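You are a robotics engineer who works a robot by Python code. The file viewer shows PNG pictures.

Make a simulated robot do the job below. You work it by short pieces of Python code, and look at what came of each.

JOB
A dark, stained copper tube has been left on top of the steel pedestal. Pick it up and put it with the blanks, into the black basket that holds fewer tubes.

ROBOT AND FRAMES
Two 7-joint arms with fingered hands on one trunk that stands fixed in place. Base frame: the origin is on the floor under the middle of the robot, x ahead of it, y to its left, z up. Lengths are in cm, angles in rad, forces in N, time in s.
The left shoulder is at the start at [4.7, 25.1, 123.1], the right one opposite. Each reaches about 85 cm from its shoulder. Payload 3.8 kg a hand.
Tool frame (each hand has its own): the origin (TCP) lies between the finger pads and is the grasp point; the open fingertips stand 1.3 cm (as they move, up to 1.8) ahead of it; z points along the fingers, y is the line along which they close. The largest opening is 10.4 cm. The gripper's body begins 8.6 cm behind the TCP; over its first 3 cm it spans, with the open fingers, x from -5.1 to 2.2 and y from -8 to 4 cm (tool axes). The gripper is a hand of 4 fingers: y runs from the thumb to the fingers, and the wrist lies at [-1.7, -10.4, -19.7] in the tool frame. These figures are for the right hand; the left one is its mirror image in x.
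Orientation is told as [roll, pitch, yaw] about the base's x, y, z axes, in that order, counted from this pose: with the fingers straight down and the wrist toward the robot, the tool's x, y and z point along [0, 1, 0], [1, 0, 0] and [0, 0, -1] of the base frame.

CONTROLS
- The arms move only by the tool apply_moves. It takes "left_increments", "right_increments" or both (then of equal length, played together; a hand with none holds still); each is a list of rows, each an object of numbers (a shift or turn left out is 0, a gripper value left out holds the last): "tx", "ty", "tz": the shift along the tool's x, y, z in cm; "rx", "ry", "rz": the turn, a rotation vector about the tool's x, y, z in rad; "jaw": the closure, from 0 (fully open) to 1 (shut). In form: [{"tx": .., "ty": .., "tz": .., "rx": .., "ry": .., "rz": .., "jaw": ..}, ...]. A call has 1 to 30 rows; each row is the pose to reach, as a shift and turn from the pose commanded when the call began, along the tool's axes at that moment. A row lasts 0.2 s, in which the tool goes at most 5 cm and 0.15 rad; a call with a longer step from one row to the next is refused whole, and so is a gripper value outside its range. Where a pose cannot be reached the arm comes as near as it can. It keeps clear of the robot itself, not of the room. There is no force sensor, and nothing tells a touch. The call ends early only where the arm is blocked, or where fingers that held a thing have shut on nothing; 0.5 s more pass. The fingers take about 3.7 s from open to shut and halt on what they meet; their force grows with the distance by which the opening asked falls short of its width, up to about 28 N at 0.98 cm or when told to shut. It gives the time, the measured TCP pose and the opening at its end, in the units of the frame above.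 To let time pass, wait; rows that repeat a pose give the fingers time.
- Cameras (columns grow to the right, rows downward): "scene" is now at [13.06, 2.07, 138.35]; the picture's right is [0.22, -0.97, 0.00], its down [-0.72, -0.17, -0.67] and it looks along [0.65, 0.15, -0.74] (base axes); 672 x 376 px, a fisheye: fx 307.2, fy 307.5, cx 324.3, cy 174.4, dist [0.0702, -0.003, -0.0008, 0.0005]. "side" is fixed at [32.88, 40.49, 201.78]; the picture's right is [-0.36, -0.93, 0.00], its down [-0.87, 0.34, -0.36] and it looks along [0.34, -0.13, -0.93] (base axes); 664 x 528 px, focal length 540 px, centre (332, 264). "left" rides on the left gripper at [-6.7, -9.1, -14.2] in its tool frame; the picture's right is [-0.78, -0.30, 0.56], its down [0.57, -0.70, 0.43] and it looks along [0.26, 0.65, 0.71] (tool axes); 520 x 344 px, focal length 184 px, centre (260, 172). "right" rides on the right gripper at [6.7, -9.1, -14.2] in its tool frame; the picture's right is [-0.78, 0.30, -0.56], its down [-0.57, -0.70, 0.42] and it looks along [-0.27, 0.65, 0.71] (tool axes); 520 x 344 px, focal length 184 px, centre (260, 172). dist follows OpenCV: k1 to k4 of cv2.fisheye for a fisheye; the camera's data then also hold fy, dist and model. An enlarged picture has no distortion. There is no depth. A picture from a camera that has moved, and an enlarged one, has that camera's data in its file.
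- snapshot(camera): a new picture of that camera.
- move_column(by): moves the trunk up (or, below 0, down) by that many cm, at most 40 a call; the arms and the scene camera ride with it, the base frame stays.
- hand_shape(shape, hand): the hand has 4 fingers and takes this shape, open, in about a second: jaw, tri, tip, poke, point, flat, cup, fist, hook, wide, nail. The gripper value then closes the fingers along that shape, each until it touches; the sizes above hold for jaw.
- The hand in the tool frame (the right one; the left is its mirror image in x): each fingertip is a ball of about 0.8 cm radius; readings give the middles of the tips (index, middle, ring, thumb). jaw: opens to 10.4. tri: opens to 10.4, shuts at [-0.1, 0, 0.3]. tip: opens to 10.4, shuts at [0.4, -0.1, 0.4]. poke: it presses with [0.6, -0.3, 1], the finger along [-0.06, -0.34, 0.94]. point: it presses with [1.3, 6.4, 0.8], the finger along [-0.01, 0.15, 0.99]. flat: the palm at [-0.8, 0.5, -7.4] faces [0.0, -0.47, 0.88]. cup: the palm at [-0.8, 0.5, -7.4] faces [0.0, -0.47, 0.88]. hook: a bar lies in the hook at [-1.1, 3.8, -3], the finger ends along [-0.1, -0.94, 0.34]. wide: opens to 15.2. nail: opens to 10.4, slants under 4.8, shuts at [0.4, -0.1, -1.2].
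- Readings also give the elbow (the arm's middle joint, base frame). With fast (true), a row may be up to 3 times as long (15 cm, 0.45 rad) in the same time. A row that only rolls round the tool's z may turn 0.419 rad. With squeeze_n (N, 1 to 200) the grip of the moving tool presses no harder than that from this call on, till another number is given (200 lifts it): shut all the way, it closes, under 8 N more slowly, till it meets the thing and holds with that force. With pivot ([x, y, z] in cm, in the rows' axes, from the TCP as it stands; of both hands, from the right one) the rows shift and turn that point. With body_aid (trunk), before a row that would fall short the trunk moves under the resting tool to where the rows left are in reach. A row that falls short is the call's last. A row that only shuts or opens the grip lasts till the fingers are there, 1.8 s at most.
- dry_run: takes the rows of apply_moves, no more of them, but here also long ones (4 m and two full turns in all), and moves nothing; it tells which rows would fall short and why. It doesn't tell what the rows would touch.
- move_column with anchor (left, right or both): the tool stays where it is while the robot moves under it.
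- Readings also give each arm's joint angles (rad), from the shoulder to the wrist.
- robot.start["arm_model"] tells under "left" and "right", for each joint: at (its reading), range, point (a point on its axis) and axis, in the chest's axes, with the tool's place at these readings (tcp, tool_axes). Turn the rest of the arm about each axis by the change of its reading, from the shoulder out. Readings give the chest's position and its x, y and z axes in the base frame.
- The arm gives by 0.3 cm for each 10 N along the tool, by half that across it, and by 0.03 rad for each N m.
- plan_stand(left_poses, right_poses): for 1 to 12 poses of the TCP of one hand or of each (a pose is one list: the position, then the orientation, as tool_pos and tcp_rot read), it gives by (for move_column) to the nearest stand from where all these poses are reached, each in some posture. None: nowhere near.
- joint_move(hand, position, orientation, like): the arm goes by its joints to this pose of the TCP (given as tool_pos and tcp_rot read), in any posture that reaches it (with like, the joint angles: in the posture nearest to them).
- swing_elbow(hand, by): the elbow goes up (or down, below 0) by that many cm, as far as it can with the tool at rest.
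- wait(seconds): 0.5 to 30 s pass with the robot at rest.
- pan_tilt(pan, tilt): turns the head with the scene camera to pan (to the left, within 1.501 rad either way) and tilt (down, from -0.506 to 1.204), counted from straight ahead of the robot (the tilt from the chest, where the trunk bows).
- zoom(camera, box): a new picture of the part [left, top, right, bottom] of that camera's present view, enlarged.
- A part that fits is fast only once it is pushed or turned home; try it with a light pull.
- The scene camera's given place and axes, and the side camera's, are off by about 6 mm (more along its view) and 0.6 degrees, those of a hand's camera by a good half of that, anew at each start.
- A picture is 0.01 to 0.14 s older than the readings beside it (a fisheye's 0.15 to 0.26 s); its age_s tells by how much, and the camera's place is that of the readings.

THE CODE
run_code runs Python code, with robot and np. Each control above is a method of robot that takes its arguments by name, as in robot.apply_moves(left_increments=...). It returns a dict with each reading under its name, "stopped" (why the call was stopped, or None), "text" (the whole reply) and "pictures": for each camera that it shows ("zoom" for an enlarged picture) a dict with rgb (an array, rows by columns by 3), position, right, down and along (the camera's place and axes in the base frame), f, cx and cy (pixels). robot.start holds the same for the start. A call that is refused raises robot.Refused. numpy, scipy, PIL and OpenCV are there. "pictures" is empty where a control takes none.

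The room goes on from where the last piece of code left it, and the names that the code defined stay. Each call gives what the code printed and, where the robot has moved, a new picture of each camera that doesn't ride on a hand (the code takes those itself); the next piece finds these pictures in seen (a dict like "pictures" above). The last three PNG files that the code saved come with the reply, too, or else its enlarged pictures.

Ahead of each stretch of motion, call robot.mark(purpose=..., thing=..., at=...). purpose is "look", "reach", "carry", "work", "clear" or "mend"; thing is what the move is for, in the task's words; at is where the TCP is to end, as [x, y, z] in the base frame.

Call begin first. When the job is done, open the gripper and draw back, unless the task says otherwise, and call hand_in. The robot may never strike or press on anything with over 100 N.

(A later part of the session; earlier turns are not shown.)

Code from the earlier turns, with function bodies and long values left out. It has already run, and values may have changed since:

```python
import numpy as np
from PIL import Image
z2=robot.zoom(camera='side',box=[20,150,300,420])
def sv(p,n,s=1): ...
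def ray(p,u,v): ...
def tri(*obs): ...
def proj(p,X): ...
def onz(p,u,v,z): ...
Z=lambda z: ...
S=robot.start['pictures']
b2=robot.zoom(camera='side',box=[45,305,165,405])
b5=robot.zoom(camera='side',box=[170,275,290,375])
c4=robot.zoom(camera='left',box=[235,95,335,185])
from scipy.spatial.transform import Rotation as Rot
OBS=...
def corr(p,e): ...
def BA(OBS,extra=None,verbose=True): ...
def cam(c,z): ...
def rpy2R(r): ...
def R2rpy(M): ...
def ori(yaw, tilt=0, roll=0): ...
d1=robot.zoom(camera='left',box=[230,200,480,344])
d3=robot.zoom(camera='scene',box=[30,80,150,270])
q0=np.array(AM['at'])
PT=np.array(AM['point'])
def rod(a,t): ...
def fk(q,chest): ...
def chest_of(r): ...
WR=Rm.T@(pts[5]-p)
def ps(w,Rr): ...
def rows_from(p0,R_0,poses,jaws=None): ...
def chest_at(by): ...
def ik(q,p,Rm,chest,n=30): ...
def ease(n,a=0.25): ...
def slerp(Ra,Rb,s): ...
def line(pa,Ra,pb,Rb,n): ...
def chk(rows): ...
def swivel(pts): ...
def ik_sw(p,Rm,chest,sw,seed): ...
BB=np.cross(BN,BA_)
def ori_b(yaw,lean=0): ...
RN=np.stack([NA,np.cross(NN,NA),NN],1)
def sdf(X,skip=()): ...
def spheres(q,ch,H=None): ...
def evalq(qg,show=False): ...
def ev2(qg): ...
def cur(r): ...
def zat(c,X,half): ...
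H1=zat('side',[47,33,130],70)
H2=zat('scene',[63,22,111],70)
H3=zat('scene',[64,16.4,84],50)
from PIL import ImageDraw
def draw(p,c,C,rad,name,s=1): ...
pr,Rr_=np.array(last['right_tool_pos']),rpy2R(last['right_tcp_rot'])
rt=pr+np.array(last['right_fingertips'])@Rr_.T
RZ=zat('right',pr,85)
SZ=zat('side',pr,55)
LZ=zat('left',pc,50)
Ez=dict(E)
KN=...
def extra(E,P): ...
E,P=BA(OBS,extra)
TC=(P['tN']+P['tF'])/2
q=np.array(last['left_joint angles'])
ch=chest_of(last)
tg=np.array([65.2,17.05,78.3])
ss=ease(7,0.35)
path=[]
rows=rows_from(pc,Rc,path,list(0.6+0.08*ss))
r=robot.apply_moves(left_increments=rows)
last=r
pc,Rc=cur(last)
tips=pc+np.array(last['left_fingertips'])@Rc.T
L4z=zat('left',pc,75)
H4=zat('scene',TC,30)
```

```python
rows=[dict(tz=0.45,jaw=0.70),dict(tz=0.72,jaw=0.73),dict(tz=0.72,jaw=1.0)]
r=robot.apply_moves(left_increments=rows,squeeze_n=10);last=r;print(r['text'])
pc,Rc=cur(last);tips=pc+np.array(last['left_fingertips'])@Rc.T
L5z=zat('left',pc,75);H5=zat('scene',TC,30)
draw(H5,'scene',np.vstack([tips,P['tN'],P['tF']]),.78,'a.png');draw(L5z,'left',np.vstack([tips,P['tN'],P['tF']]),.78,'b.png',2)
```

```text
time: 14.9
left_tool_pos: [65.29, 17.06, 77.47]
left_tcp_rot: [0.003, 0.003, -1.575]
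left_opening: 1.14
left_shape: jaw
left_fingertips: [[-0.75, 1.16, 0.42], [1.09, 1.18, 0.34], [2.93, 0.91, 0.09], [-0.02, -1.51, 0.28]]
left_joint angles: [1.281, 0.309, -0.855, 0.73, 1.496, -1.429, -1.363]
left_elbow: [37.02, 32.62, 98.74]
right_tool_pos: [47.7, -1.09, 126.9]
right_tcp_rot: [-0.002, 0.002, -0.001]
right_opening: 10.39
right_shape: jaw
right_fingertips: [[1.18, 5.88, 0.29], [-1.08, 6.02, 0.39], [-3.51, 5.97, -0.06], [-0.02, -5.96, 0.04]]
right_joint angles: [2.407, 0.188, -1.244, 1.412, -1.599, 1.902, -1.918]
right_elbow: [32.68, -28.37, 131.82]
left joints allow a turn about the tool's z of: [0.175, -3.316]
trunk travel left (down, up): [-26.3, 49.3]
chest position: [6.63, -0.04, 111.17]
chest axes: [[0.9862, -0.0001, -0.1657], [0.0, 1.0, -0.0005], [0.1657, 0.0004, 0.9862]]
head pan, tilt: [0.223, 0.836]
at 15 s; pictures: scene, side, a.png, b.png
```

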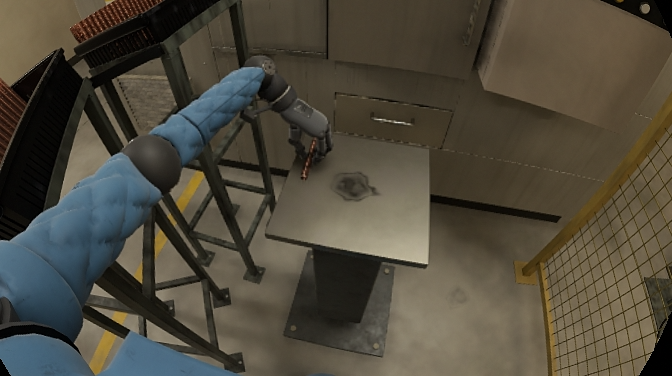

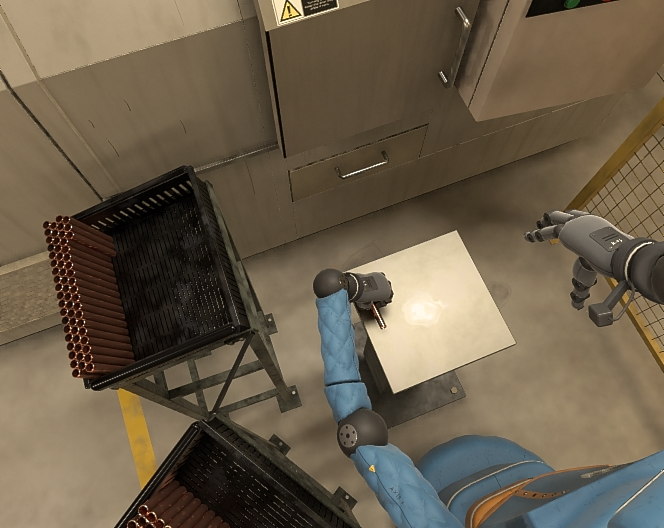

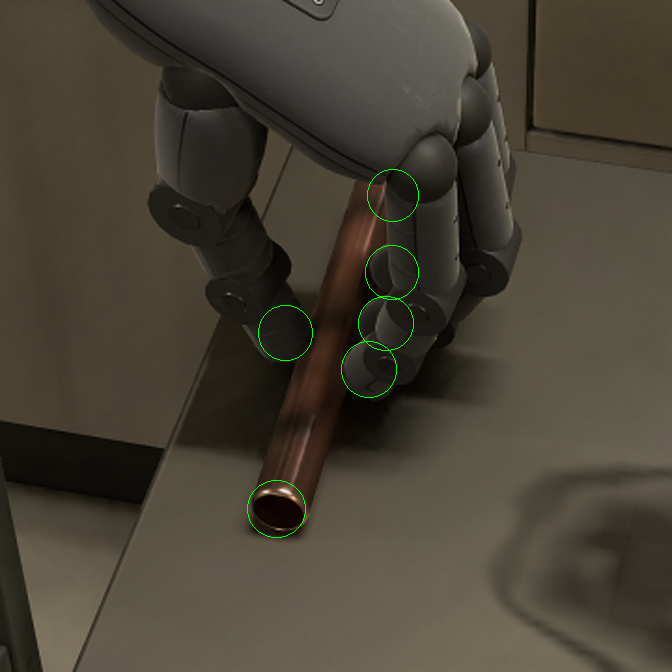

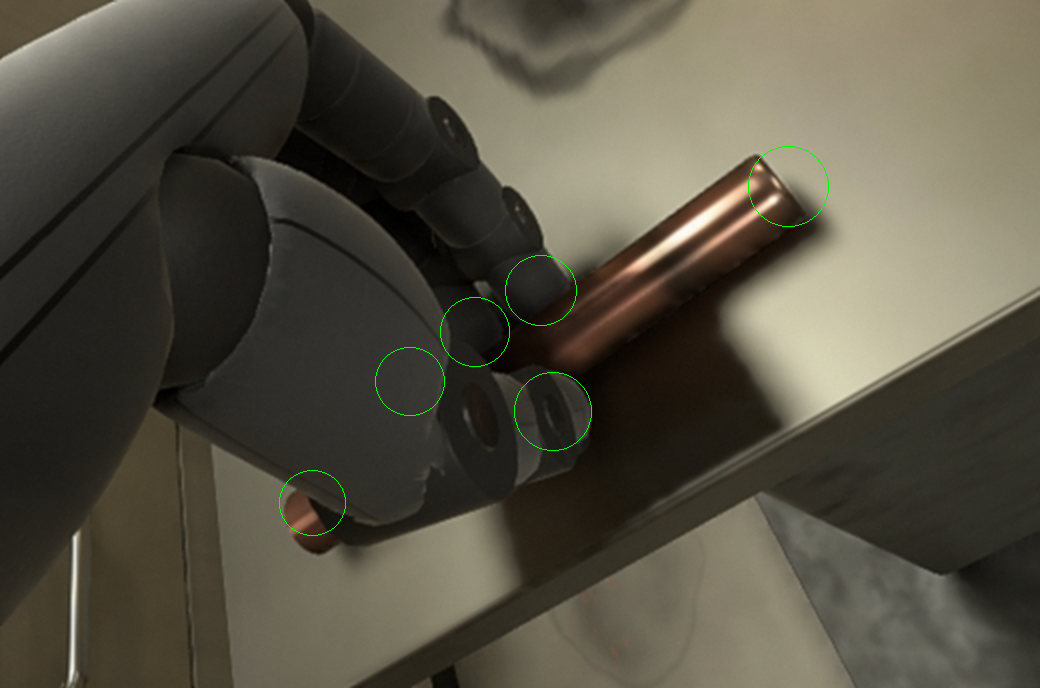

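```python
HAND=np.array([[-.9,2.5,.45,.8],[1.1,2.5,.45,.8],[3.2,2.5,0,.8],[0,-2.6,.3,.8],
 [0,-3.8,-1.7,1.0],[0,-4.5,-4.2,1.35],[0,-4,-6.5,1.5],[0,-4,-8,1.5],
 [-1,4.3,-3,1.1],[1.3,5.3,-3.2,1.1],[3.5,4.8,-3.3,1.1],[-.8,2.6,-7.3,1.4],[3.7,2.6,-7.3,1.4],
 [-.3,-1,-9.5,1.9],[3.2,-1,-9.5,1.9],[0,-3.8,-11.8,2.2],[3.,-3.8,-11.8,2.2],
 [1.7,-6.7,-14.7,3.9],[1.7,-8.6,-17.3,3.2],[1.7,-10.4,-19.7,3.6],[-7.0,-9.8,-15,2.2],[-4,-8.3,-15,1]])
p2,R2=np.array([62.79,16.46,102.84]),rpy2R([-0.004,0.006,-1.568])
draw(H2,'scene',p2+HAND[:,:3]@R2.T,HAND[:,3],'a.png')
p1,R1=np.array([47.85,27.03,118.36]),rpy2R([0.035,-0.093,-1.406])
draw(H1,'side',p1+HAND[:,:3]@R1.T,HAND[:,3],'b.png')
# refresh basket frames
FO=P['rNR'].copy();BA_=P['rFR']-FO;BA_/=np.linalg.norm(BA_)
BN=P['t4']-(P['ft2']+0.77*BB);BN-=BA_*(BN@BA_);BN/=np.linalg.norm(BN);BB=np.cross(BN,BA_);RB=np.stack([BA_,BB,BN],1);print(RB.T)
for k in('t1','t3','t4','ft1','ft2','rFR'): print(k,(RB.T@(P[k]-FO)).round(2))
def onb(c,p,u,v,h):
    o,d=ray(cam(c,p),u,v);t=(h-(o-FO)@BN)/(d@BN);return (RB.T@(o+d*t-FO)).round(2)
for u,v in[(437,62),(446,103),(455,144),(465,184),(475,224),(485,266)]: print('foot',onb('side',Z(b2),u,v,-8.33))
for u,v in[(345,247),(0,388)]: print('near wall inner',onb('side',Z(b5),u,v,0))
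for u,v in[(326,182),(273,0)]: print('right wall inner',onb('side',Z(b5),u,v,0))
print('low rim',onb('side',Z(b2),226,441,0))
nf=tri((cam('scene',Z(d3)),430,78),(cam('left',Z(d1)),240/2,172/2))[0];NO=tri((cam('scene',Z(d3)),305,514),(cam('left',Z(d1)),984/2,630/2))[0];print(nf,NO)
BOX=[('nb',NO,RN,[-1,-.3,-12],[34,30,0.3]),('nframe',NO,RN,[-.5,-1.5,-12],[33,30,-7]),('nt',NO,RN,[1,12.8,-8],[31.7,29,5.1]),
     ('f_right',FO,RB,[0,-0.1,-12],[32.5,1.3,0.1]),('f_frame',FO,RB,[0,-1.3,-12],[32.5,1.3,-7]),('f_near',FO,RB,[-1.2,0,-12],[1.3,29,0.3]),('f_far',FO,RB,[31,0,-12],[33.7,29,.4]),
     ('f_stack',FO,RB,[1,24.65,-12],[31,30,5.1]),('f_floor',FO,RB,[0,0,-12],[32.5,30,-8.33]),
     ('ped',np.zeros(3),np.eye(3),[44,-10.8,0],[75.8,21,76.13]),('leg1',np.zeros(3),np.eye(3),[60,42.5,0],[65,46,104]),('leg2',NO*[1,1,0],Rot.from_rotvec([0,0,.553]).as_matrix(),[-1,-4,0],[34,1,101])]
# overlay box edges on side picture
sp=Z(z2);im=Image.fromarray(sp['rgb']).resize((1328,1056));d=ImageDraw.Draw(im)
import itertools
for n,o,Rm,lo,hi in BOX:
    if n in('f_right','f_near','f_stack','f_floor'):
        c=np.array([[lo[0],lo[1],hi[2]],[hi[0],lo[1],hi[2]],[hi[0],hi[1],hi[2]],[lo[0],hi[1],hi[2]],[lo[0],lo[1],hi[2]]])
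        d.line([tuple(x) for x in proj(cam('side',sp),o+c@Rm.T)*2],fill=(0,255,0))
im.save('c.png')
```

```text
[[ 0.99892258 -0.03258048  0.03304821]
 [ 0.03964037  0.96932241 -0.24257514]
 [-0.02413115  0.24362383  0.96956955]]
t1 [ 1.79 28.19  4.7 ]
t3 [ 1.78 25.48  4.75]
t4 [29.8  24.09  4.84]
ft1 [26.59 23.38 -8.44]
ft2 [29.71 23.32 -8.42]
rFR [32.58  0.    0.  ]
foot [12.89 24.65 -8.33]
foot [11.25 24.67 -8.33]
foot [ 9.61 24.7  -8.33]
foot [ 8.02 24.68 -8.33]
foot [ 6.44 24.65 -8.33]
foot [ 4.8  24.65 -8.33]
near wall inner [ 0.97  1.06 -0.  ]
near wall inner [ 1.04 13.69 -0.  ]
right wall inner [ 3.27  1.04 -0.  ]
right wall inner [9.87 0.98 0.  ]
low rim [ 0.04 30.38  0.  ]
[ 48.48  57.26 112.53] [ 20.83  40.13 109.42]
at 15 s; pictures: a.png, b.png, c.png
```

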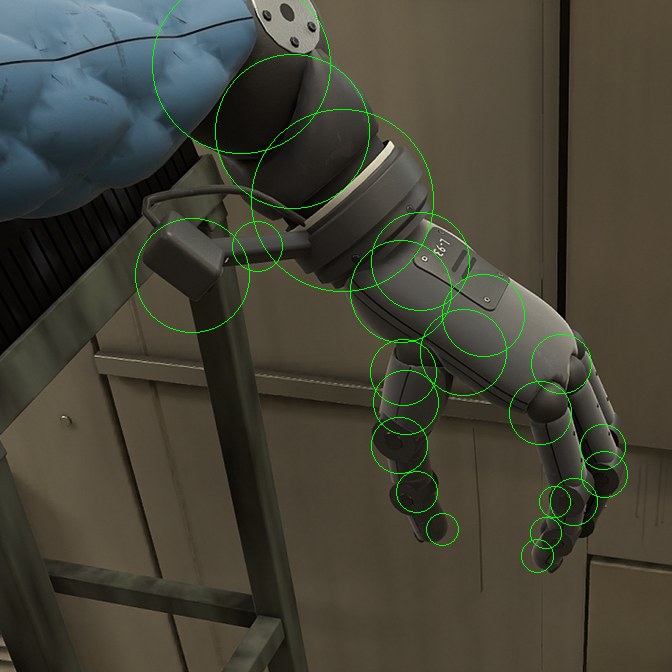

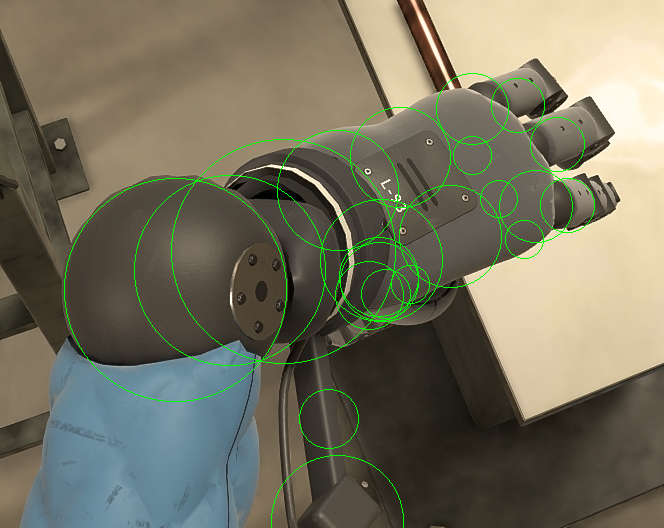

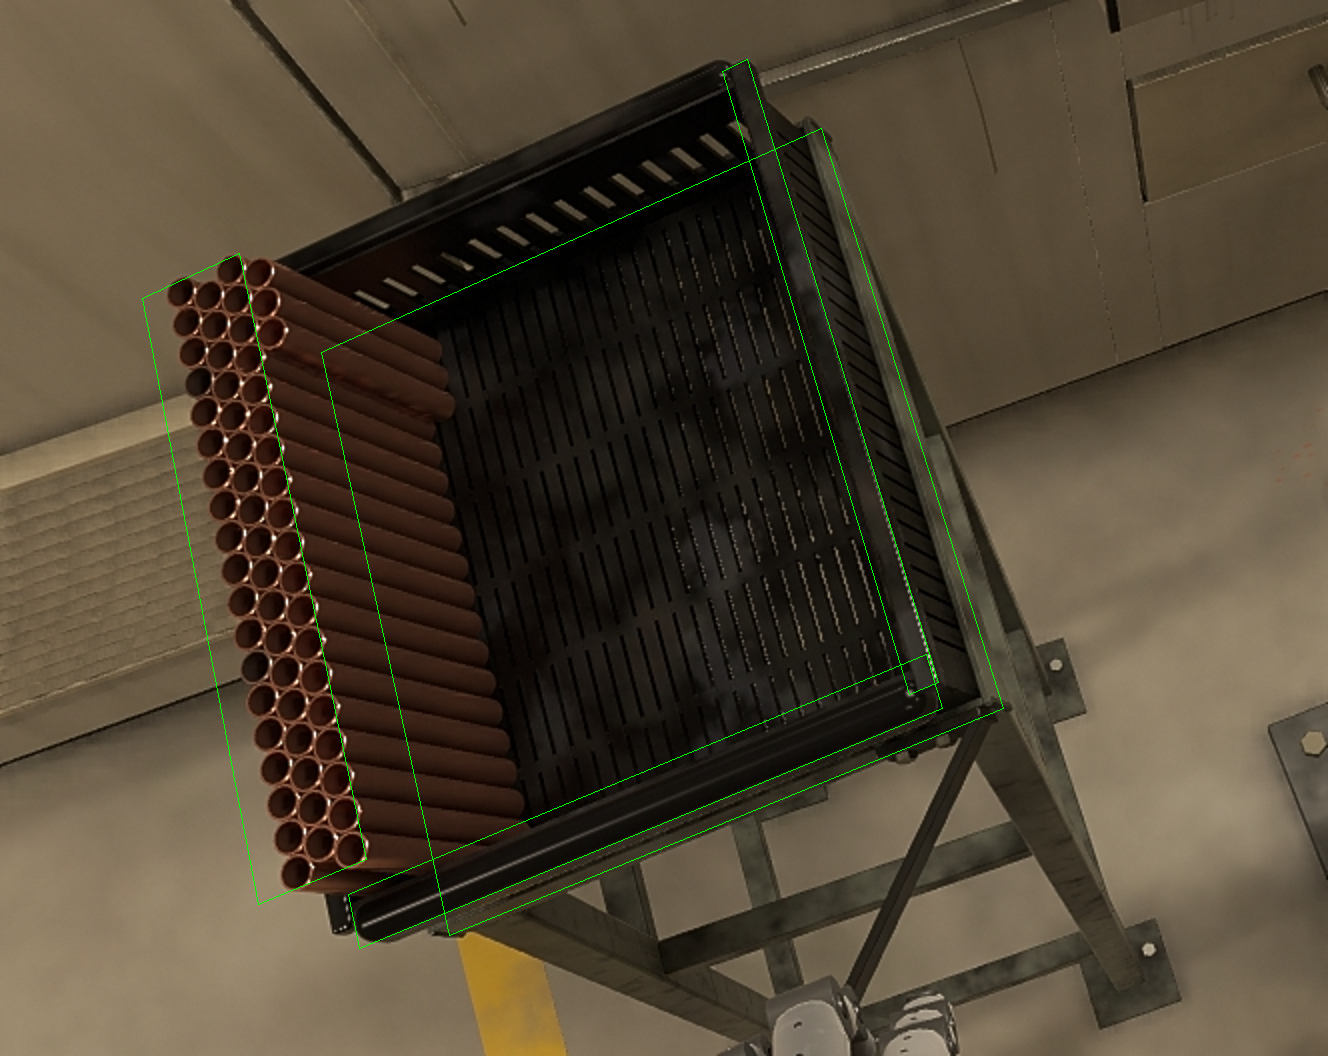

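```python
def spheres(q,ch,H=None):
    H=HAND if H is None else H
    p,Rm,pts=fk(q,ch);C=[p+H[:,:3]@Rm.T];r=[H[:,3]]
    for a,b,ra,rb in((1,3,6,4.9),(3,5,4.8,3.7)):
        s=np.linspace(0,1,11)[:,None];C.append(pts[a]+(pts[b]-pts[a])*s);r.append(ra+(rb-ra)*s[:,0])
    return np.vstack(C),np.concatenate(r),p,Rm,pts
TT=np.array([0.35,-0.15,0.58])
def place_pose(yaw,lean,a,gap=0.7,h=0.05):
    Rm=ori_b(yaw,lean);y=np.radians(yaw)
    b=24.65-gap-6.52*np.cos(y)-0.78*np.sin(y)
    c=FO+RB@[a,b,-8.38+0.78+h]
    return c-Rm@TT,Rm
for yaw in(20,35,50,60):
  for lean in(-5,5,15):
    for a in(7,8.5):
        p,Rm=place_pose(yaw,lean,a);w=p+Rm@WR
        d,n=sdf(p+HAND[:,:3]@Rm.T,skip=('f_floor',));d-=HAND[:,3]
        s=f'{yaw} {lean} {a} {p.round(1)} w{w.round(1)} hand {d.min():.1f} {d.argmin()} {n[d.argmin()]} |'
        for by in(-4,0,5):
            ch=chest_at(by);sh=fk(q0,ch)[2][1];D=np.linalg.norm(w-sh);s+=f' by{by}: {D:.1f}'
            if D<61.8:
                cl=[]
                for sw in(70,110,150):
                    q,e=ik_sw(p,Rm,ch,sw,np.array([1.6,.8,-1.4,.7,1.2,-.9,.6]));C,r_,*_=spheres(q,ch);cl.append(round(float((sdf(C)[0]-r_)[len(HAND):].min()),1))
                s+=str(cl)
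        print(s)
```

```text
20 -5 7 [ 69.3  61.2 102.1] w[ 60.   65.1 122. ] hand 0.8 5 f_near | by-4: 67.5 by0: 68.3 by5: 69.2
20 -5 8.5 [ 70.8  61.2 102.2] w[ 61.5  65.1 122.1] hand 1.2 10 f_stack | by-4: 68.7 by0: 69.5 by5: 70.3
20 5 7 [ 69.2  61.2 102.2] w[ 56.7  63.6 120.5] hand 0.0 5 f_near | by-4: 63.9 by0: 64.8 by5: 65.8
20 5 8.5 [ 70.7  61.1 102.2] w[ 58.2  63.6 120.5] hand 1.5 10 f_stack | by-4: 65.0 by0: 65.9 by5: 66.9
20 15 7 [ 69.1  61.2 102.2] w[ 53.8  62.1 118.3] hand -1.3 7 f_near | by-4: 60.6[2.4, 1.5, -2.7] by0: 61.6[2.5, 1.9, 1.2] by5: 62.8
20 15 8.5 [ 70.6  61.1 102.2] w[ 55.3  62.1 118.4] hand 0.2 7 f_near | by-4: 61.7[2.0, 1.4, -0.5] by0: 62.8 by5: 64.0
35 -5 7 [ 69.4  61.9 102. ] w[ 60.7  63.6 122.4] hand -0.2 10 f_stack | by-4: 67.1 by0: 67.9 by5: 68.8
35 -5 8.5 [ 70.9  61.8 102. ] w[ 62.2  63.6 122.5] hand -0.2 10 f_stack | by-4: 68.3 by0: 69.2 by5: 70.0
35 5 7 [ 69.3  61.8 102. ] w[ 57.8  61.3 121.1] hand 0.2 10 f_stack | by-4: 63.4 by0: 64.3 by5: 65.2
35 5 8.5 [ 70.8  61.8 102. ] w[ 59.2  61.3 121.1] hand 0.2 10 f_stack | by-4: 64.6 by0: 65.5 by5: 66.4
35 15 7 [ 69.2  61.8 102. ] w[ 55.1  59.1 119.1] hand -0.5 7 f_near | by-4: 59.9[2.8, 1.5, -3.6] by0: 60.9[3.1, 2.3, -0.1] by5: 62.1
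35 15 8.5 [ 70.7  61.7 102.1] w[ 56.6  59.  119.2] hand 0.6 10 f_stack | by-4: 61.1[2.9, 1.6, -1.7] by0: 62.2 by5: 63.3
50 -5 7 [ 69.5  62.9 101.7] w[ 61.9  62.8 122.7] hand -1.7 10 f_stack | by-4: 67.6 by0: 68.5 by5: 69.3
50 -5 8.5 [ 71.   62.9 101.7] w[ 63.4  62.7 122.7] hand -1.7 10 f_stack | by-4: 68.9 by0: 69.7 by5: 70.5
50 5 7 [ 69.4  62.9 101.7] w[ 59.5  59.8 121.5] hand -1.2 10 f_stack | by-4: 64.0 by0: 64.9 by5: 65.9
50 5 8.5 [ 70.9  62.8 101.8] w[ 61.   59.7 121.6] hand -1.2 10 f_stack | by-4: 65.3 by0: 66.1 by5: 67.1
50 15 7 [ 69.3  62.8 101.8] w[ 57.5  56.9 119.7] hand -0.5 10 f_stack | by-4: 60.7[4.1, 1.6, -2.1] by0: 61.7[4.4, 3.8, 2.5] by5: 62.8
50 15 8.5 [ 70.8  62.8 101.8] w[ 59.   56.9 119.8] hand -0.5 10 f_stack | by-4: 62.0 by0: 63.0 by5: 64.1
60 -5 7 [ 69.5  63.8 101.5] w[ 62.9  62.5 122.8] hand -2.6 10 f_stack | by-4: 68.4 by0: 69.2 by5: 70.1
60 -5 8.5 [ 71.   63.8 101.5] w[ 64.4  62.5 122.8] hand -2.6 10 f_stack | by-4: 69.7 by0: 70.5 by5: 71.3
60 5 7 [ 69.5  63.8 101.5] w[ 61.1  59.2 121.7] hand -2.0 10 f_stack | by-4: 65.0 by0: 65.9 by5: 66.9
60 5 8.5 [ 70.9  63.7 101.6] w[ 62.6  59.2 121.8] hand -2.0 10 f_stack | by-4: 66.3 by0: 67.2 by5: 68.1
60 15 7 [ 69.4  63.7 101.5] w[ 59.5  56.  120. ] hand -1.3 10 f_stack | by-4: 62.0 by0: 63.0 by5: 64.1
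60 15 8.5 [ 70.9  63.6 101.6] w[ 61.   56.  120.1] hand -1.3 10 f_stack | by-4: 63.2 by0: 64.2 by5: 65.3
at 15 s; pictures: none, as the robot has not moved
```

```python
def place2(yaw,lean,a,b,h=0.05):
    Rm=ori_b(yaw,lean);c=FO+RB@[a,b,-8.38+0.78+h];return c-Rm@TT,Rm
LU=np.linalg.norm(PT[3]-PT[1]);LF=np.linalg.norm(PT[5]-PT[3])
def armclear(sh,w,sw):
    D=np.linalg.norm(w-sh);d=(w-sh)/D;x=(LU**2-LF**2+D*D)/(2*D);r_=np.sqrt(max(0,LU**2-x*x))
    up=np.array([0,0,1.])-d*d[2];up/=np.linalg.norm(up);out=np.cross(up,d);e=sh+d*x+r_*(up*np.cos(np.radians(sw))+out*np.sin(np.radians(sw)))
    s=np.linspace(0,1,16)[:,None];C=np.vstack([sh+(e-sh)*s,e+(w-e)*s]);rr=np.r_[6-1.1*s[:,0],4.8-1.1*s[:,0]]
    return (sdf(C)[0]-rr).min()
SH={by:fk(q0,chest_at(by))[2][1] for by in(-8,-4,0,4)}
for yaw in(0,15,30,45,60,75,90):
    best=None
    for b in np.arange(20,5,-1.):
        for lean in range(-20,21,4):
            for a in np.arange(6,12,.5):
                if a-6.5*np.sin(np.radians(yaw))-.78*np.cos(np.radians(yaw))<2.2: continue
                p,Rm=place2(yaw,lean,a,b);w=p+Rm@WR
                if np.linalg.norm(w-SH[-8])>61: continue
                hc=(sdf(p+HAND[:,:3]@Rm.T,skip=('f_floor',))[0]-HAND[:,3]).min()
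                if hc<1.0: continue
                for by,sh in SH.items():
                    D=np.linalg.norm(w-sh)
                    if D>61: continue
                    ac=[round(float(armclear(sh,w,sw)),1) for sw in(60,90,120,150)]
                    if min(ac[:2])<2.5: continue
                    sc=min(hc+1.2,min(ac[:3]))
                    if best is None or sc>best[0]: best=(round(sc,2),b,lean,a,by,round(D,1),round(hc,1),ac)
        if best: print(yaw,best); 
        if best and best[0]>3: break
        best=None
```

```text
0 (2.1, np.float64(8.0), 16, np.float64(10.0), 0, np.float64(60.8), np.float64(1.1), [3.6, 3.0, 2.1, -0.3])
0 (np.float64(2.35), np.float64(7.0), 12, np.float64(9.5), 0, np.float64(60.9), np.float64(1.2), [5.0, 4.3, 3.0, 0.5])
0 (np.float64(2.85), np.float64(6.0), 12, np.float64(10.0), 0, np.float64(60.8), np.float64(1.7), [5.6, 4.9, 2.9, 0.5])
15 (2.2, np.float64(12.0), 16, np.float64(10.0), 0, np.float64(60.9), np.float64(1.1), [3.7, 3.0, 2.2, -0.0])
15 (2.3, np.float64(11.0), 16, np.float64(10.5), 0, np.float64(60.8), np.float64(1.1), [4.3, 3.6, 2.3, -0.1])
15 (np.float64(2.63), np.float64(10.0), 12, np.float64(9.5), 0, np.float64(60.6), np.float64(1.4), [5.4, 4.7, 2.8, 0.1])
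15 (np.float64(3.03), np.float64(9.0), 12, np.float64(10.5), 0, np.float64(60.9), np.float64(1.8), [6.1, 5.3, 3.1, 1.1])
30 (0.4, np.float64(16.0), 16, np.float64(10.0), -4, np.float64(61.0), np.float64(1.1), [3.5, 2.7, 0.4, -1.8])
30 (0.9, np.float64(15.0), 12, np.float64(9.0), -4, np.float64(60.9), np.float64(1.5), [4.5, 3.6, 0.9, -1.4])
30 (np.float64(2.33), np.float64(14.0), 16, np.float64(10.0), 0, np.float64(60.9), np.float64(1.1), [4.9, 4.2, 2.5, 0.4])
30 (np.float64(2.66), np.float64(13.0), 12, np.float64(9.0), 0, np.float64(60.8), np.float64(1.5), [5.8, 5.1, 3.0, 0.7])
30 (np.float64(2.83), np.float64(12.0), 12, np.float64(9.5), 0, np.float64(60.7), np.float64(1.6), [6.4, 5.5, 2.9, 0.7])
30 (3.0, np.float64(11.0), 12, np.float64(10.0), 0, np.float64(60.6), np.float64(1.8), [6.3, 5.9, 3.0, 0.9])
30 (np.float64(3.24), np.float64(10.0), 8, np.float64(9.0), 0, np.float64(60.6), np.float64(2.0), [7.2, 6.6, 3.5, 1.4])
45 (0.7, np.float64(16.0), 12, np.float64(8.0), -4, np.float64(60.6), np.float64(1.3), [5.8, 4.2, 0.7, -1.4])
45 (1.2, np.float64(15.0), 12, np.float64(9.0), -4, np.float64(61.0), np.float64(1.6), [6.1, 4.4, 1.2, -0.1])
45 (np.float64(2.64), np.float64(14.0), 12, np.float64(8.5), 0, np.float64(61.0), np.float64(1.4), [6.2, 6.1, 3.4, 1.8])
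45 (np.float64(2.8), np.float64(13.0), 12, np.float64(9.0), 0, np.float64(60.9), np.float64(1.6), [6.1, 6.1, 3.5, 2.0])
45 (np.float64(3.02), np.float64(12.0), 12, np.float64(9.5), 0, np.float64(60.9), np.float64(1.8), [6.1, 6.1, 3.7, 2.4])
60 (1.1, np.float64(15.0), 16, np.float64(8.5), -4, np.float64(60.6), np.float64(1.2), [5.1, 4.4, 1.1, 0.7])
60 (1.5, np.float64(14.0), 16, np.float64(9.0), -4, np.float64(60.6), np.float64(1.3), [5.1, 4.6, 1.5, 1.3])
60 (np.float64(2.37), np.float64(13.0), 16, np.float64(8.5), 0, np.float64(60.7), np.float64(1.2), [5.1, 5.1, 3.6, 2.8])
60 (2.8, np.float64(12.0), 12, np.float64(9.0), -4, np.float64(60.9), np.float64(2.0), [6.1, 5.5, 2.8, 2.6])
60 (3.3, np.float64(11.0), 12, np.float64(9.5), -4, np.float64(60.9), np.float64(2.3), [6.1, 5.8, 3.3, 3.3])
at 15 s; pictures: none, as the robot has not moved
```

```python
PL,RL=place2(47,12,9.0,13.0);print(PL,R2rpy(RL),PL+RL@WR)
robot.mark(purpose='carry',thing='dark, stained copper tube',at=[float(v) for v in PL.round(1)])
pc,Rc=cur(last)
dz=np.array([0.5,1.5,3.2,5.6,8.5,11.5,14.3,16.4,17.6,18.0]);path=[]
for z in dz:
    h=np.clip((z-2)/16,0,1);path.append((pc+[-2.3*h,0,z],Rc))
rows=rows_from(pc,Rc,path);print(chk(rows),robot.dry_run(left_increments=rows)['text'])
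sh=fk(q0,chest_of(last))[2][1]
print([[round(float(armclear(sh,p+Rm@WR,sw)),1) for sw in(110,130,150)] for p,Rm in path])
r=robot.apply_moves(left_increments=rows);last=r;print(r['text'])
def tube_pts(pc,Rc): return np.array([pc+Rc@(TT+[s*6.52,0,0]) for s in(-1,1)])
pc,Rc=cur(last);tips=pc+np.array(last['left_fingertips'])@Rc.T
L6z=zat('left',pc,75);H6=zat('scene',pc,40)
draw(H6,'scene',np.vstack([tips,tube_pts(pc,Rc)]),.78,'a.png');draw(L6z,'left',np.vstack([tips,tube_pts(pc,Rc)]),.78,'b.png',2)
```

```text
[ 71.08650856  56.77330492 103.31527733] [-0.19100344 -0.05012069  0.80850012] [ 59.33214452  52.26389899 121.7410922 ]
(np.float64(3.03), np.float64(0.0)) every row is in reach
left fingertips at the last pose, as now bent (base frame): [[62.2, 16.0, 94.9], [64.1, 16.0, 94.9], [66.0, 16.2, 95.3], [63.0, 18.7, 95.0]]
[[3.0, 3.0, 3.7], [2.9, 2.9, 3.6], [2.6, 2.7, 3.4], [2.2, 2.4, 3.2], [2.1, 2.2, 3.1], [2.2, 2.1, 3.1], [2.5, 2.2, 3.3], [2.6, 2.4, 3.5], [2.6, 2.5, 3.6], [2.6, 2.6, 3.6]]
time: 17.4
left_tool_pos: [63.01, 17.19, 95.22]
left_tcp_rot: [0.003, 0.003, -1.575]
left_opening: 1.1
left_shape: jaw
left_fingertips: [[-0.76, 1.11, 0.4], [1.09, 1.18, 0.34], [2.93, 0.91, 0.09], [0.0, -1.6, 0.28]]
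left_joint angles: [1.463, 0.433, -0.805, 1.075, 1.581, -1.667, -1.004]
left_elbow: [37.6, 36.48, 105.08]
right_tool_pos: [47.74, -1.07, 126.88]
right_tcp_rot: [-0.002, 0.003, -0.001]
right_opening: 10.39
right_shape: jaw
right_fingertips: [[1.18, 5.88, 0.29], [-1.08, 6.02, 0.39], [-3.51, 5.97, -0.06], [-0.02, -5.96, 0.04]]
right_joint angles: [2.407, 0.19, -1.244, 1.412, -1.599, 1.902, -1.918]
right_elbow: [32.68, -28.37, 131.82]
left joints allow a turn about the tool's z of: [0.524, -3.665]
trunk travel left (down, up): [-26.3, 49.3]
chest position: [6.65, -0.02, 111.18]
chest axes: [[0.9862, -0.0001, -0.1657], [0.0, 1.0, -0.0006], [0.1657, 0.0006, 0.9862]]
head pan, tilt: [0.223, 0.836]
at 17 s; pictures: scene, side, a.png, b.png
```

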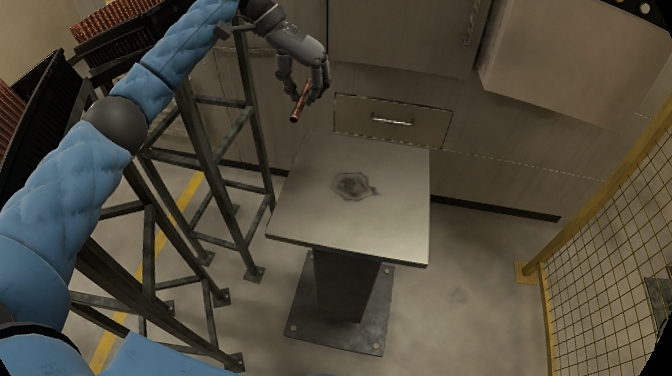

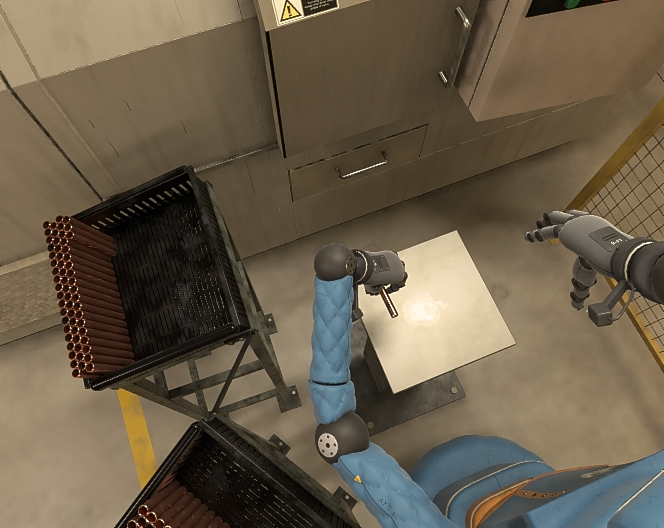

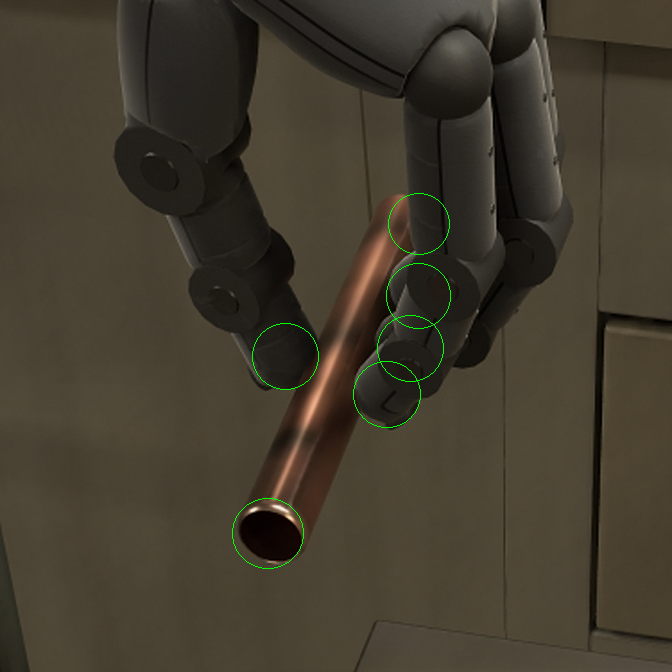

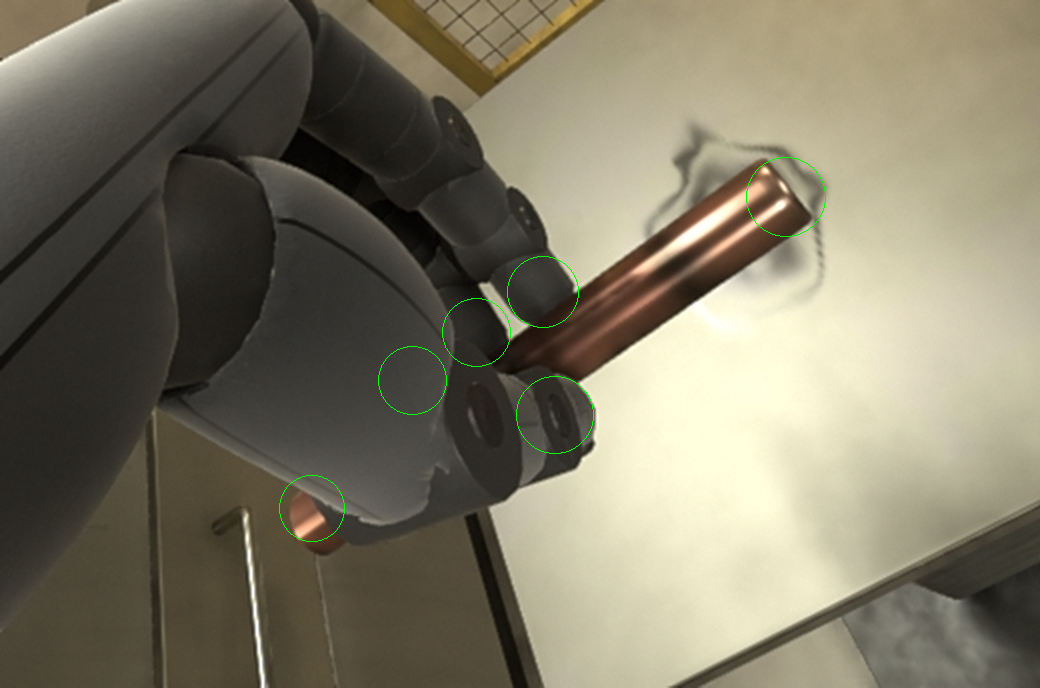

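```python
r=robot.move_column(by=12);last=r;print(r['text'])
from scipy.interpolate import PchipInterpolator as PI
pc,Rc=cur(last);ch=chest_of(last);sh=fk(q0,ch)[2][1];print(sh)
TUBE=np.array([list(TT+[s,-0.035*s,0])+[.8] for s in np.linspace(-6.3,6.3,9)])
HT=np.vstack([HAND,TUBE])
def report(path,sh,sws=(90,120,150)):
    for p,Rm in path:
        d,n=sdf(p+HT[:,:3]@Rm.T,skip=('f_floor',));d-=HT[:,3];w=p+Rm@WR
        print(p.round(1),R2rpy(Rm).round(2),'w',w.round(1),'D %.1f'%np.linalg.norm(w-sh),'hand %.1f'%d.min(),d.argmin(),n[d.argmin()],[round(float(armclear(sh,w,sw)),1) for sw in sws])
HOV=np.array([70.3,55.3,115.0])
w0=pc+Rc@WR;wh=HOV+RL@WR
def sph(w): d=w-sh;D=np.linalg.norm(d);return np.array([D,np.arctan2(d[1],d[0]),d[2]])
def uns(s): h=np.sqrt(s[0]**2-s[2]**2);return sh+[h*np.cos(s[1]),h*np.sin(s[1]),s[2]]
s0,s1=sph(w0),sph(wh);print(s0,s1)
fz=PI([0,.45,.72,1],[s0[2],13.2,15,s1[2]]);fD=PI([0,.3,.7,1],[s0[0],59.3,59.6,s1[0]])
path2=[]
for s in ease(22,.2):
    Rm=slerp(Rc,RL,s);w=uns([fD(s),s0[1]+(s1[1]-s0[1])*s,fz(s)]);path2.append((w-Rm@WR,Rm))
report(path2,sh)
path3=line(HOV,RL,PL,RL,7);report(path3,sh)
rows2=rows_from(pc,Rc,path2);print(chk(rows2),robot.dry_run(left_increments=rows_from(pc,Rc,path2+path3))['text'])
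```

```text
time: 19.5
left_tool_pos: [63.05, 17.19, 107.15]
left_tcp_rot: [0.001, 0.003, -1.575]
left_opening: 1.1
left_shape: jaw
left_fingertips: [[-0.82, 1.06, 0.23], [1.16, 1.13, 0.33], [2.93, 0.91, 0.09], [0.0, -1.6, 0.28]]
left_joint angles: [1.389, 0.225, -0.497, 0.768, 1.237, -1.791, -1.192]
left_elbow: [36.23, 30.83, 117.71]
right_tool_pos: [47.83, -1.23, 138.66]
right_tcp_rot: [-0.002, 0.0, -0.001]
right_opening: 10.39
right_shape: jaw
right_fingertips: [[1.18, 5.88, 0.29], [-1.08, 6.02, 0.39], [-3.51, 5.97, -0.06], [-0.02, -5.96, 0.04]]
right_joint angles: [2.309, 0.175, -1.309, 1.316, -1.623, 1.833, -2.004]
right_elbow: [29.51, -27.61, 143.94]
trunk travel left (down, up): [-38.3, 37.3]
chest position: [3.32, 0.08, 123.21]
chest axes: [[0.9971, 0.0, -0.0762], [0.0, 1.0, -0.0005], [0.0762, 0.0005, 0.9971]]
head pan, tilt: [0.223, 0.836]
[  4.992777  24.97005  123.170011]
[5.99369847e+01 4.33942051e-02 3.66335692e+00] [60.33067803  0.44926641 10.25580387]
[ 63.2  17.3 107.4] [ 0.    0.   -1.56] w [ 64.7  27.7 127. ] D 59.9 hand 19.6 19 f_right [11.8, 10.3, 10.2]
[ 63.5  17.6 108. ] [ 0.   -0.   -1.51] w [ 64.6  28.2 127.6] D 59.9 hand 19.6 19 f_right [11.9, 10.3, 10.2]
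[ 64.1  18.2 109. ] [-0.   -0.01 -1.44] w [ 64.4  29.  128.5] D 59.7 hand 19.6 17 f_right [11.9, 10.3, 10.1]
[ 64.9  19.  110.4] [-0.01 -0.02 -1.33] w [ 64.   30.  129.8] D 59.6 hand 19.2 17 f_right [12.0, 10.3, 10.0]
[ 65.9  20.3 112. ] [-0.01 -0.04 -1.2 ] w [ 63.6  31.3 131.2] D 59.5 hand 18.9 17 f_right [12.1, 10.3, 9.9]
[ 66.9  21.7 113.5] [-0.02 -0.05 -1.06] w [ 63.1  32.6 132.6] D 59.4 hand 18.0 30 f_frame [12.3, 10.3, 9.8]
[ 67.8  23.3 114.8] [-0.03 -0.06 -0.93] w [ 62.7  33.9 133.8] D 59.3 hand 16.3 30 f_frame [12.4, 10.4, 9.8]
[ 68.8  25.1 116. ] [-0.04 -0.07 -0.79] w [ 62.2  35.2 134.8] D 59.3 hand 14.6 30 f_frame [12.5, 10.5, 9.8]
[ 69.6  27.1 117. ] [-0.05 -0.08 -0.66] w [ 61.8  36.5 135.6] D 59.3 hand 12.8 30 f_right [12.7, 10.6, 9.8]
[ 70.4  29.3 117.7] [-0.06 -0.08 -0.52] w [ 61.4  37.8 136.3] D 59.3 hand 10.5 30 f_right [12.7, 10.6, 9.8]
[ 71.1  31.6 118.4] [-0.08 -0.09 -0.38] w [ 61.   39.1 136.9] D 59.4 hand 8.2 30 f_right [12.8, 10.7, 9.7]
[ 71.6  34.  119. ] [-0.09 -0.09 -0.25] w [ 60.6  40.3 137.4] D 59.4 hand 6.3 30 f_right [12.9, 10.7, 9.7]
[ 71.9  36.5 119.5] [-0.11 -0.09 -0.11] w [ 60.2  41.6 137.8] D 59.5 hand 4.8 30 f_right [12.9, 10.7, 9.7]
[ 72.1  39.1 119.8] [-0.12 -0.09  0.02] w [ 59.8  42.9 138.1] D 59.6 hand 4.3 30 f_right [12.9, 10.8, 9.6]
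[ 72.1  41.8 119.9] [-0.13 -0.09  0.16] w [ 59.4  44.1 138.2] D 59.6 hand 4.6 29 f_right [12.9, 10.7, 9.4]
[ 72.   44.6 119.6] [-0.15 -0.08  0.29] w [ 59.1  45.5 137.9] D 59.7 hand 4.6 27 f_right [12.8, 10.6, 9.1]
[ 71.8  47.4 118.9] [-0.16 -0.08  0.43] w [ 59.   46.8 137.1] D 59.9 hand 4.3 3 f_right [12.5, 10.4, 8.6]
[ 71.4  50.2 117.8] [-0.17 -0.07  0.56] w [ 58.8  48.2 136.1] D 60.0 hand 3.8 23 f_right [12.2, 10.0, 8.1]
[ 71.   52.5 116.7] [-0.18 -0.06  0.67] w [ 58.7  49.3 135. ] D 60.2 hand 3.3 22 f_right [11.9, 9.7, 7.5]
[ 70.6  54.  115.8] [-0.19 -0.06  0.75] w [ 58.6  50.1 134.2] D 60.3 hand 3.3 22 f_right [11.6, 9.3, 7.1]
[ 70.4  55.  115.2] [-0.19 -0.05  0.79] w [ 58.6  50.6 133.6] D 60.3 hand 3.4 30 f_near [11.5, 9.1, 6.9]
[ 70.3  55.3 115. ] [-0.19 -0.05  0.81] w [ 58.5  50.8 133.4] D 60.3 hand 3.2 30 f_near [11.4, 9.0, 6.8]
[ 70.3  55.4 114.4] [-0.19 -0.05  0.81] w [ 58.6  50.9 132.8] D 60.3 hand 2.8 30 f_near [11.2, 8.6, 6.4]
[ 70.5  55.6 112.5] [-0.19 -0.05  0.81] w [ 58.7  51.1 130.9] D 60.2 hand 2.0 30 f_near [10.7, 7.6, 5.4]
[ 70.6  55.9 110.3] [-0.19 -0.05  0.81] w [ 58.9  51.4 128.7] D 60.3 hand 1.9 30 f_near [10.0, 6.4, 4.2]
[ 70.8  56.2 108. ] [-0.19 -0.05  0.81] w [ 59.   51.7 126.5] D 60.3 hand 2.0 30 f_near [9.1, 5.3, 3.3]
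[ 70.9  56.5 105.8] [-0.19 -0.05  0.81] w [ 59.2  51.9 124.2] D 60.5 hand 2.1 30 f_near [8.0, 4.4, 2.6]
[ 71.   56.7 103.9] [-0.19 -0.05  0.81] w [ 59.3  52.2 122.4] D 60.7 hand 2.1 30 f_near [6.7, 3.7, 2.2]
[ 71.1  56.8 103.3] [-0.19 -0.05  0.81] w [ 59.3  52.3 121.7] D 60.8 hand 1.6 16 f_near [6.1, 3.5, 2.1]
(np.float64(3.02), np.float64(0.135)) every row is in reach
left fingertips at the last pose, as now bent (base frame): [[72.4, 57.0, 103.3], [71.1, 58.3, 103.0], [69.6, 59.5, 102.9], [70.0, 55.6, 103.1]]
at 19 s; pictures: scene, side
```

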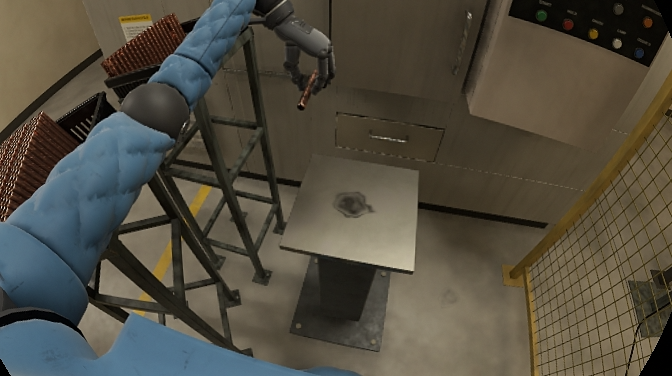

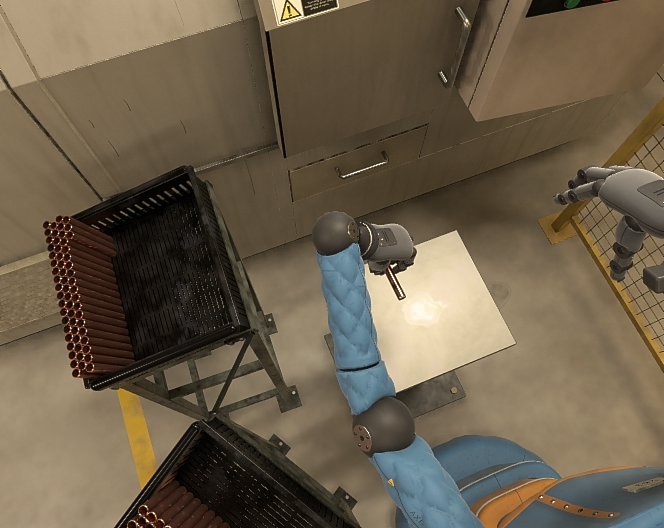

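```python
print('door corner',tri((cam('side',S['side']),286,157),(cam('scene',S['scene']),331,83),(cam('left',Z(c4)),802/2,81/2)))
tips=pc+np.array(last['left_fingertips'])@Rc.T
L7z=zat('left',pc,75);H7=zat('scene',pc,40)
draw(H7,'scene',np.vstack([tips,tube_pts(pc,Rc)]),.78,'a.png');draw(L7z,'left',np.vstack([tips,tube_pts(pc,Rc)]),.78,'b.png',2)
```

```text
door corner (array([110.5 ,  23.04,  79.46]), [0.03, 0.23, 0.22])
at 19 s; pictures: a.png, b.png
```

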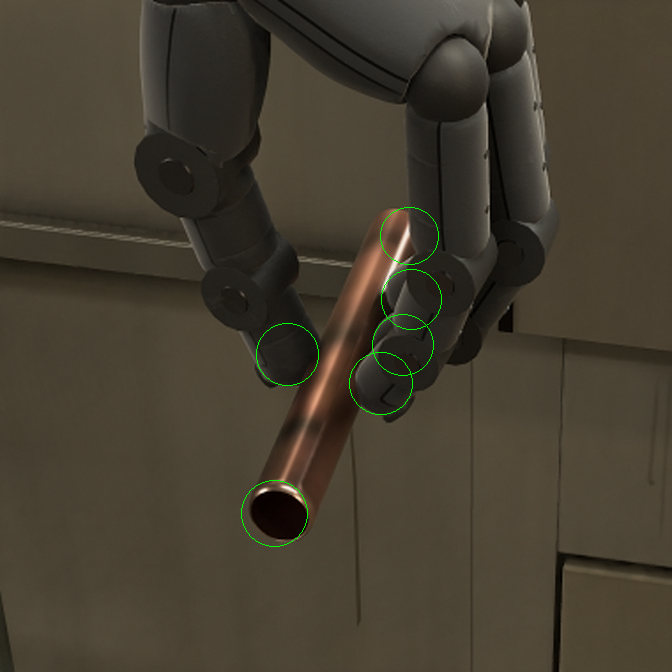

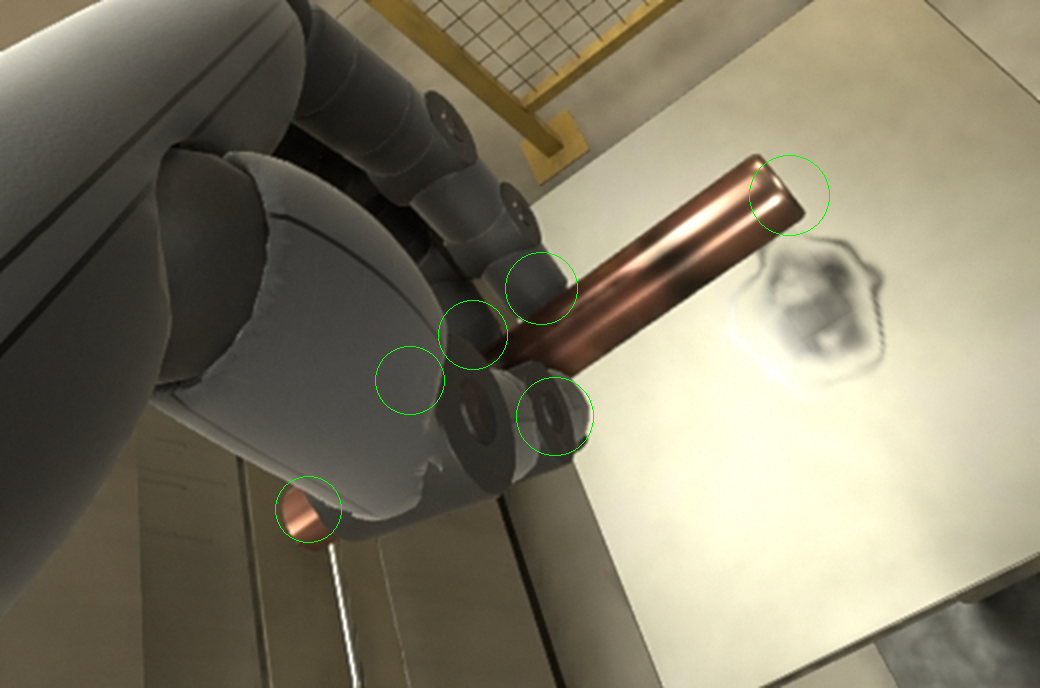

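```python
r=robot.apply_moves(left_increments=rows2);last=r;print(r['text'])
pc,Rc=cur(last);ch=chest_of(last);q=np.array(last['left_joint angles']);pts=fk(q,ch)[2];sh=pts[1];print('swivel',swivel(pts))
tips=pc+np.array(last['left_fingertips'])@Rc.T
L8=robot.snapshot(camera='left')['pictures']['left'];S8=zat('side',[66,55,112],90);H8=zat('scene',[40,47,118],90)
feet=np.array([FO+RB@[1.7+1.6*i,25.46,-8.38] for i in range(0,16,3)]+[FO+RB@[1.7+1.6*i,25.46,4.75] for i in range(0,16,3)]+[P['ft1'],P['rFR'],P['rNR']])
draw(L8,'left',np.vstack([tips,tube_pts(pc,Rc),feet]),.78,'a.png',2);draw(S8,'side',np.vstack([tips,tube_pts(pc,Rc)]),.78,'b.png');sv(H8,'c.png')
```

```text
time: 25.0
left_tool_pos: [70.34, 55.25, 115.31]
left_tcp_rot: [-0.195, -0.051, 0.805]
left_opening: 1.13
left_shape: jaw
left_fingertips: [[-0.76, 1.18, 0.39], [1.14, 1.21, 0.35], [2.93, 0.91, 0.09], [0.04, -1.55, 0.3]]
left_joint angles: [1.497, 0.62, -0.452, 0.724, 0.389, -1.381, 0.599]
left_elbow: [32.01, 42.63, 121.74]
right_tool_pos: [47.83, -1.07, 139.05]
right_tcp_rot: [0.0, 0.0, -0.003]
right_opening: 10.39
right_shape: jaw
right_fingertips: [[1.18, 5.88, 0.29], [-1.08, 6.02, 0.39], [-3.51, 5.97, -0.06], [-0.02, -5.96, 0.04]]
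right_joint angles: [2.313, 0.175, -1.307, 1.314, -1.621, 1.834, -2.004]
right_elbow: [29.39, -27.51, 143.95]
left joints allow a turn about the tool's z of: [0.698, -0.349]
trunk travel left (down, up): [-38.3, 37.3]
chest position: [3.3, 0.25, 123.12]
chest axes: [[0.9971, -0.0001, -0.0757], [0.0, 1.0, -0.0013], [0.0757, 0.0013, 0.9971]]
head pan, tilt: [0.223, 0.836]
swivel 148.87458704070653
at 25 s; pictures: scene, side, a.png, b.png, c.png
```

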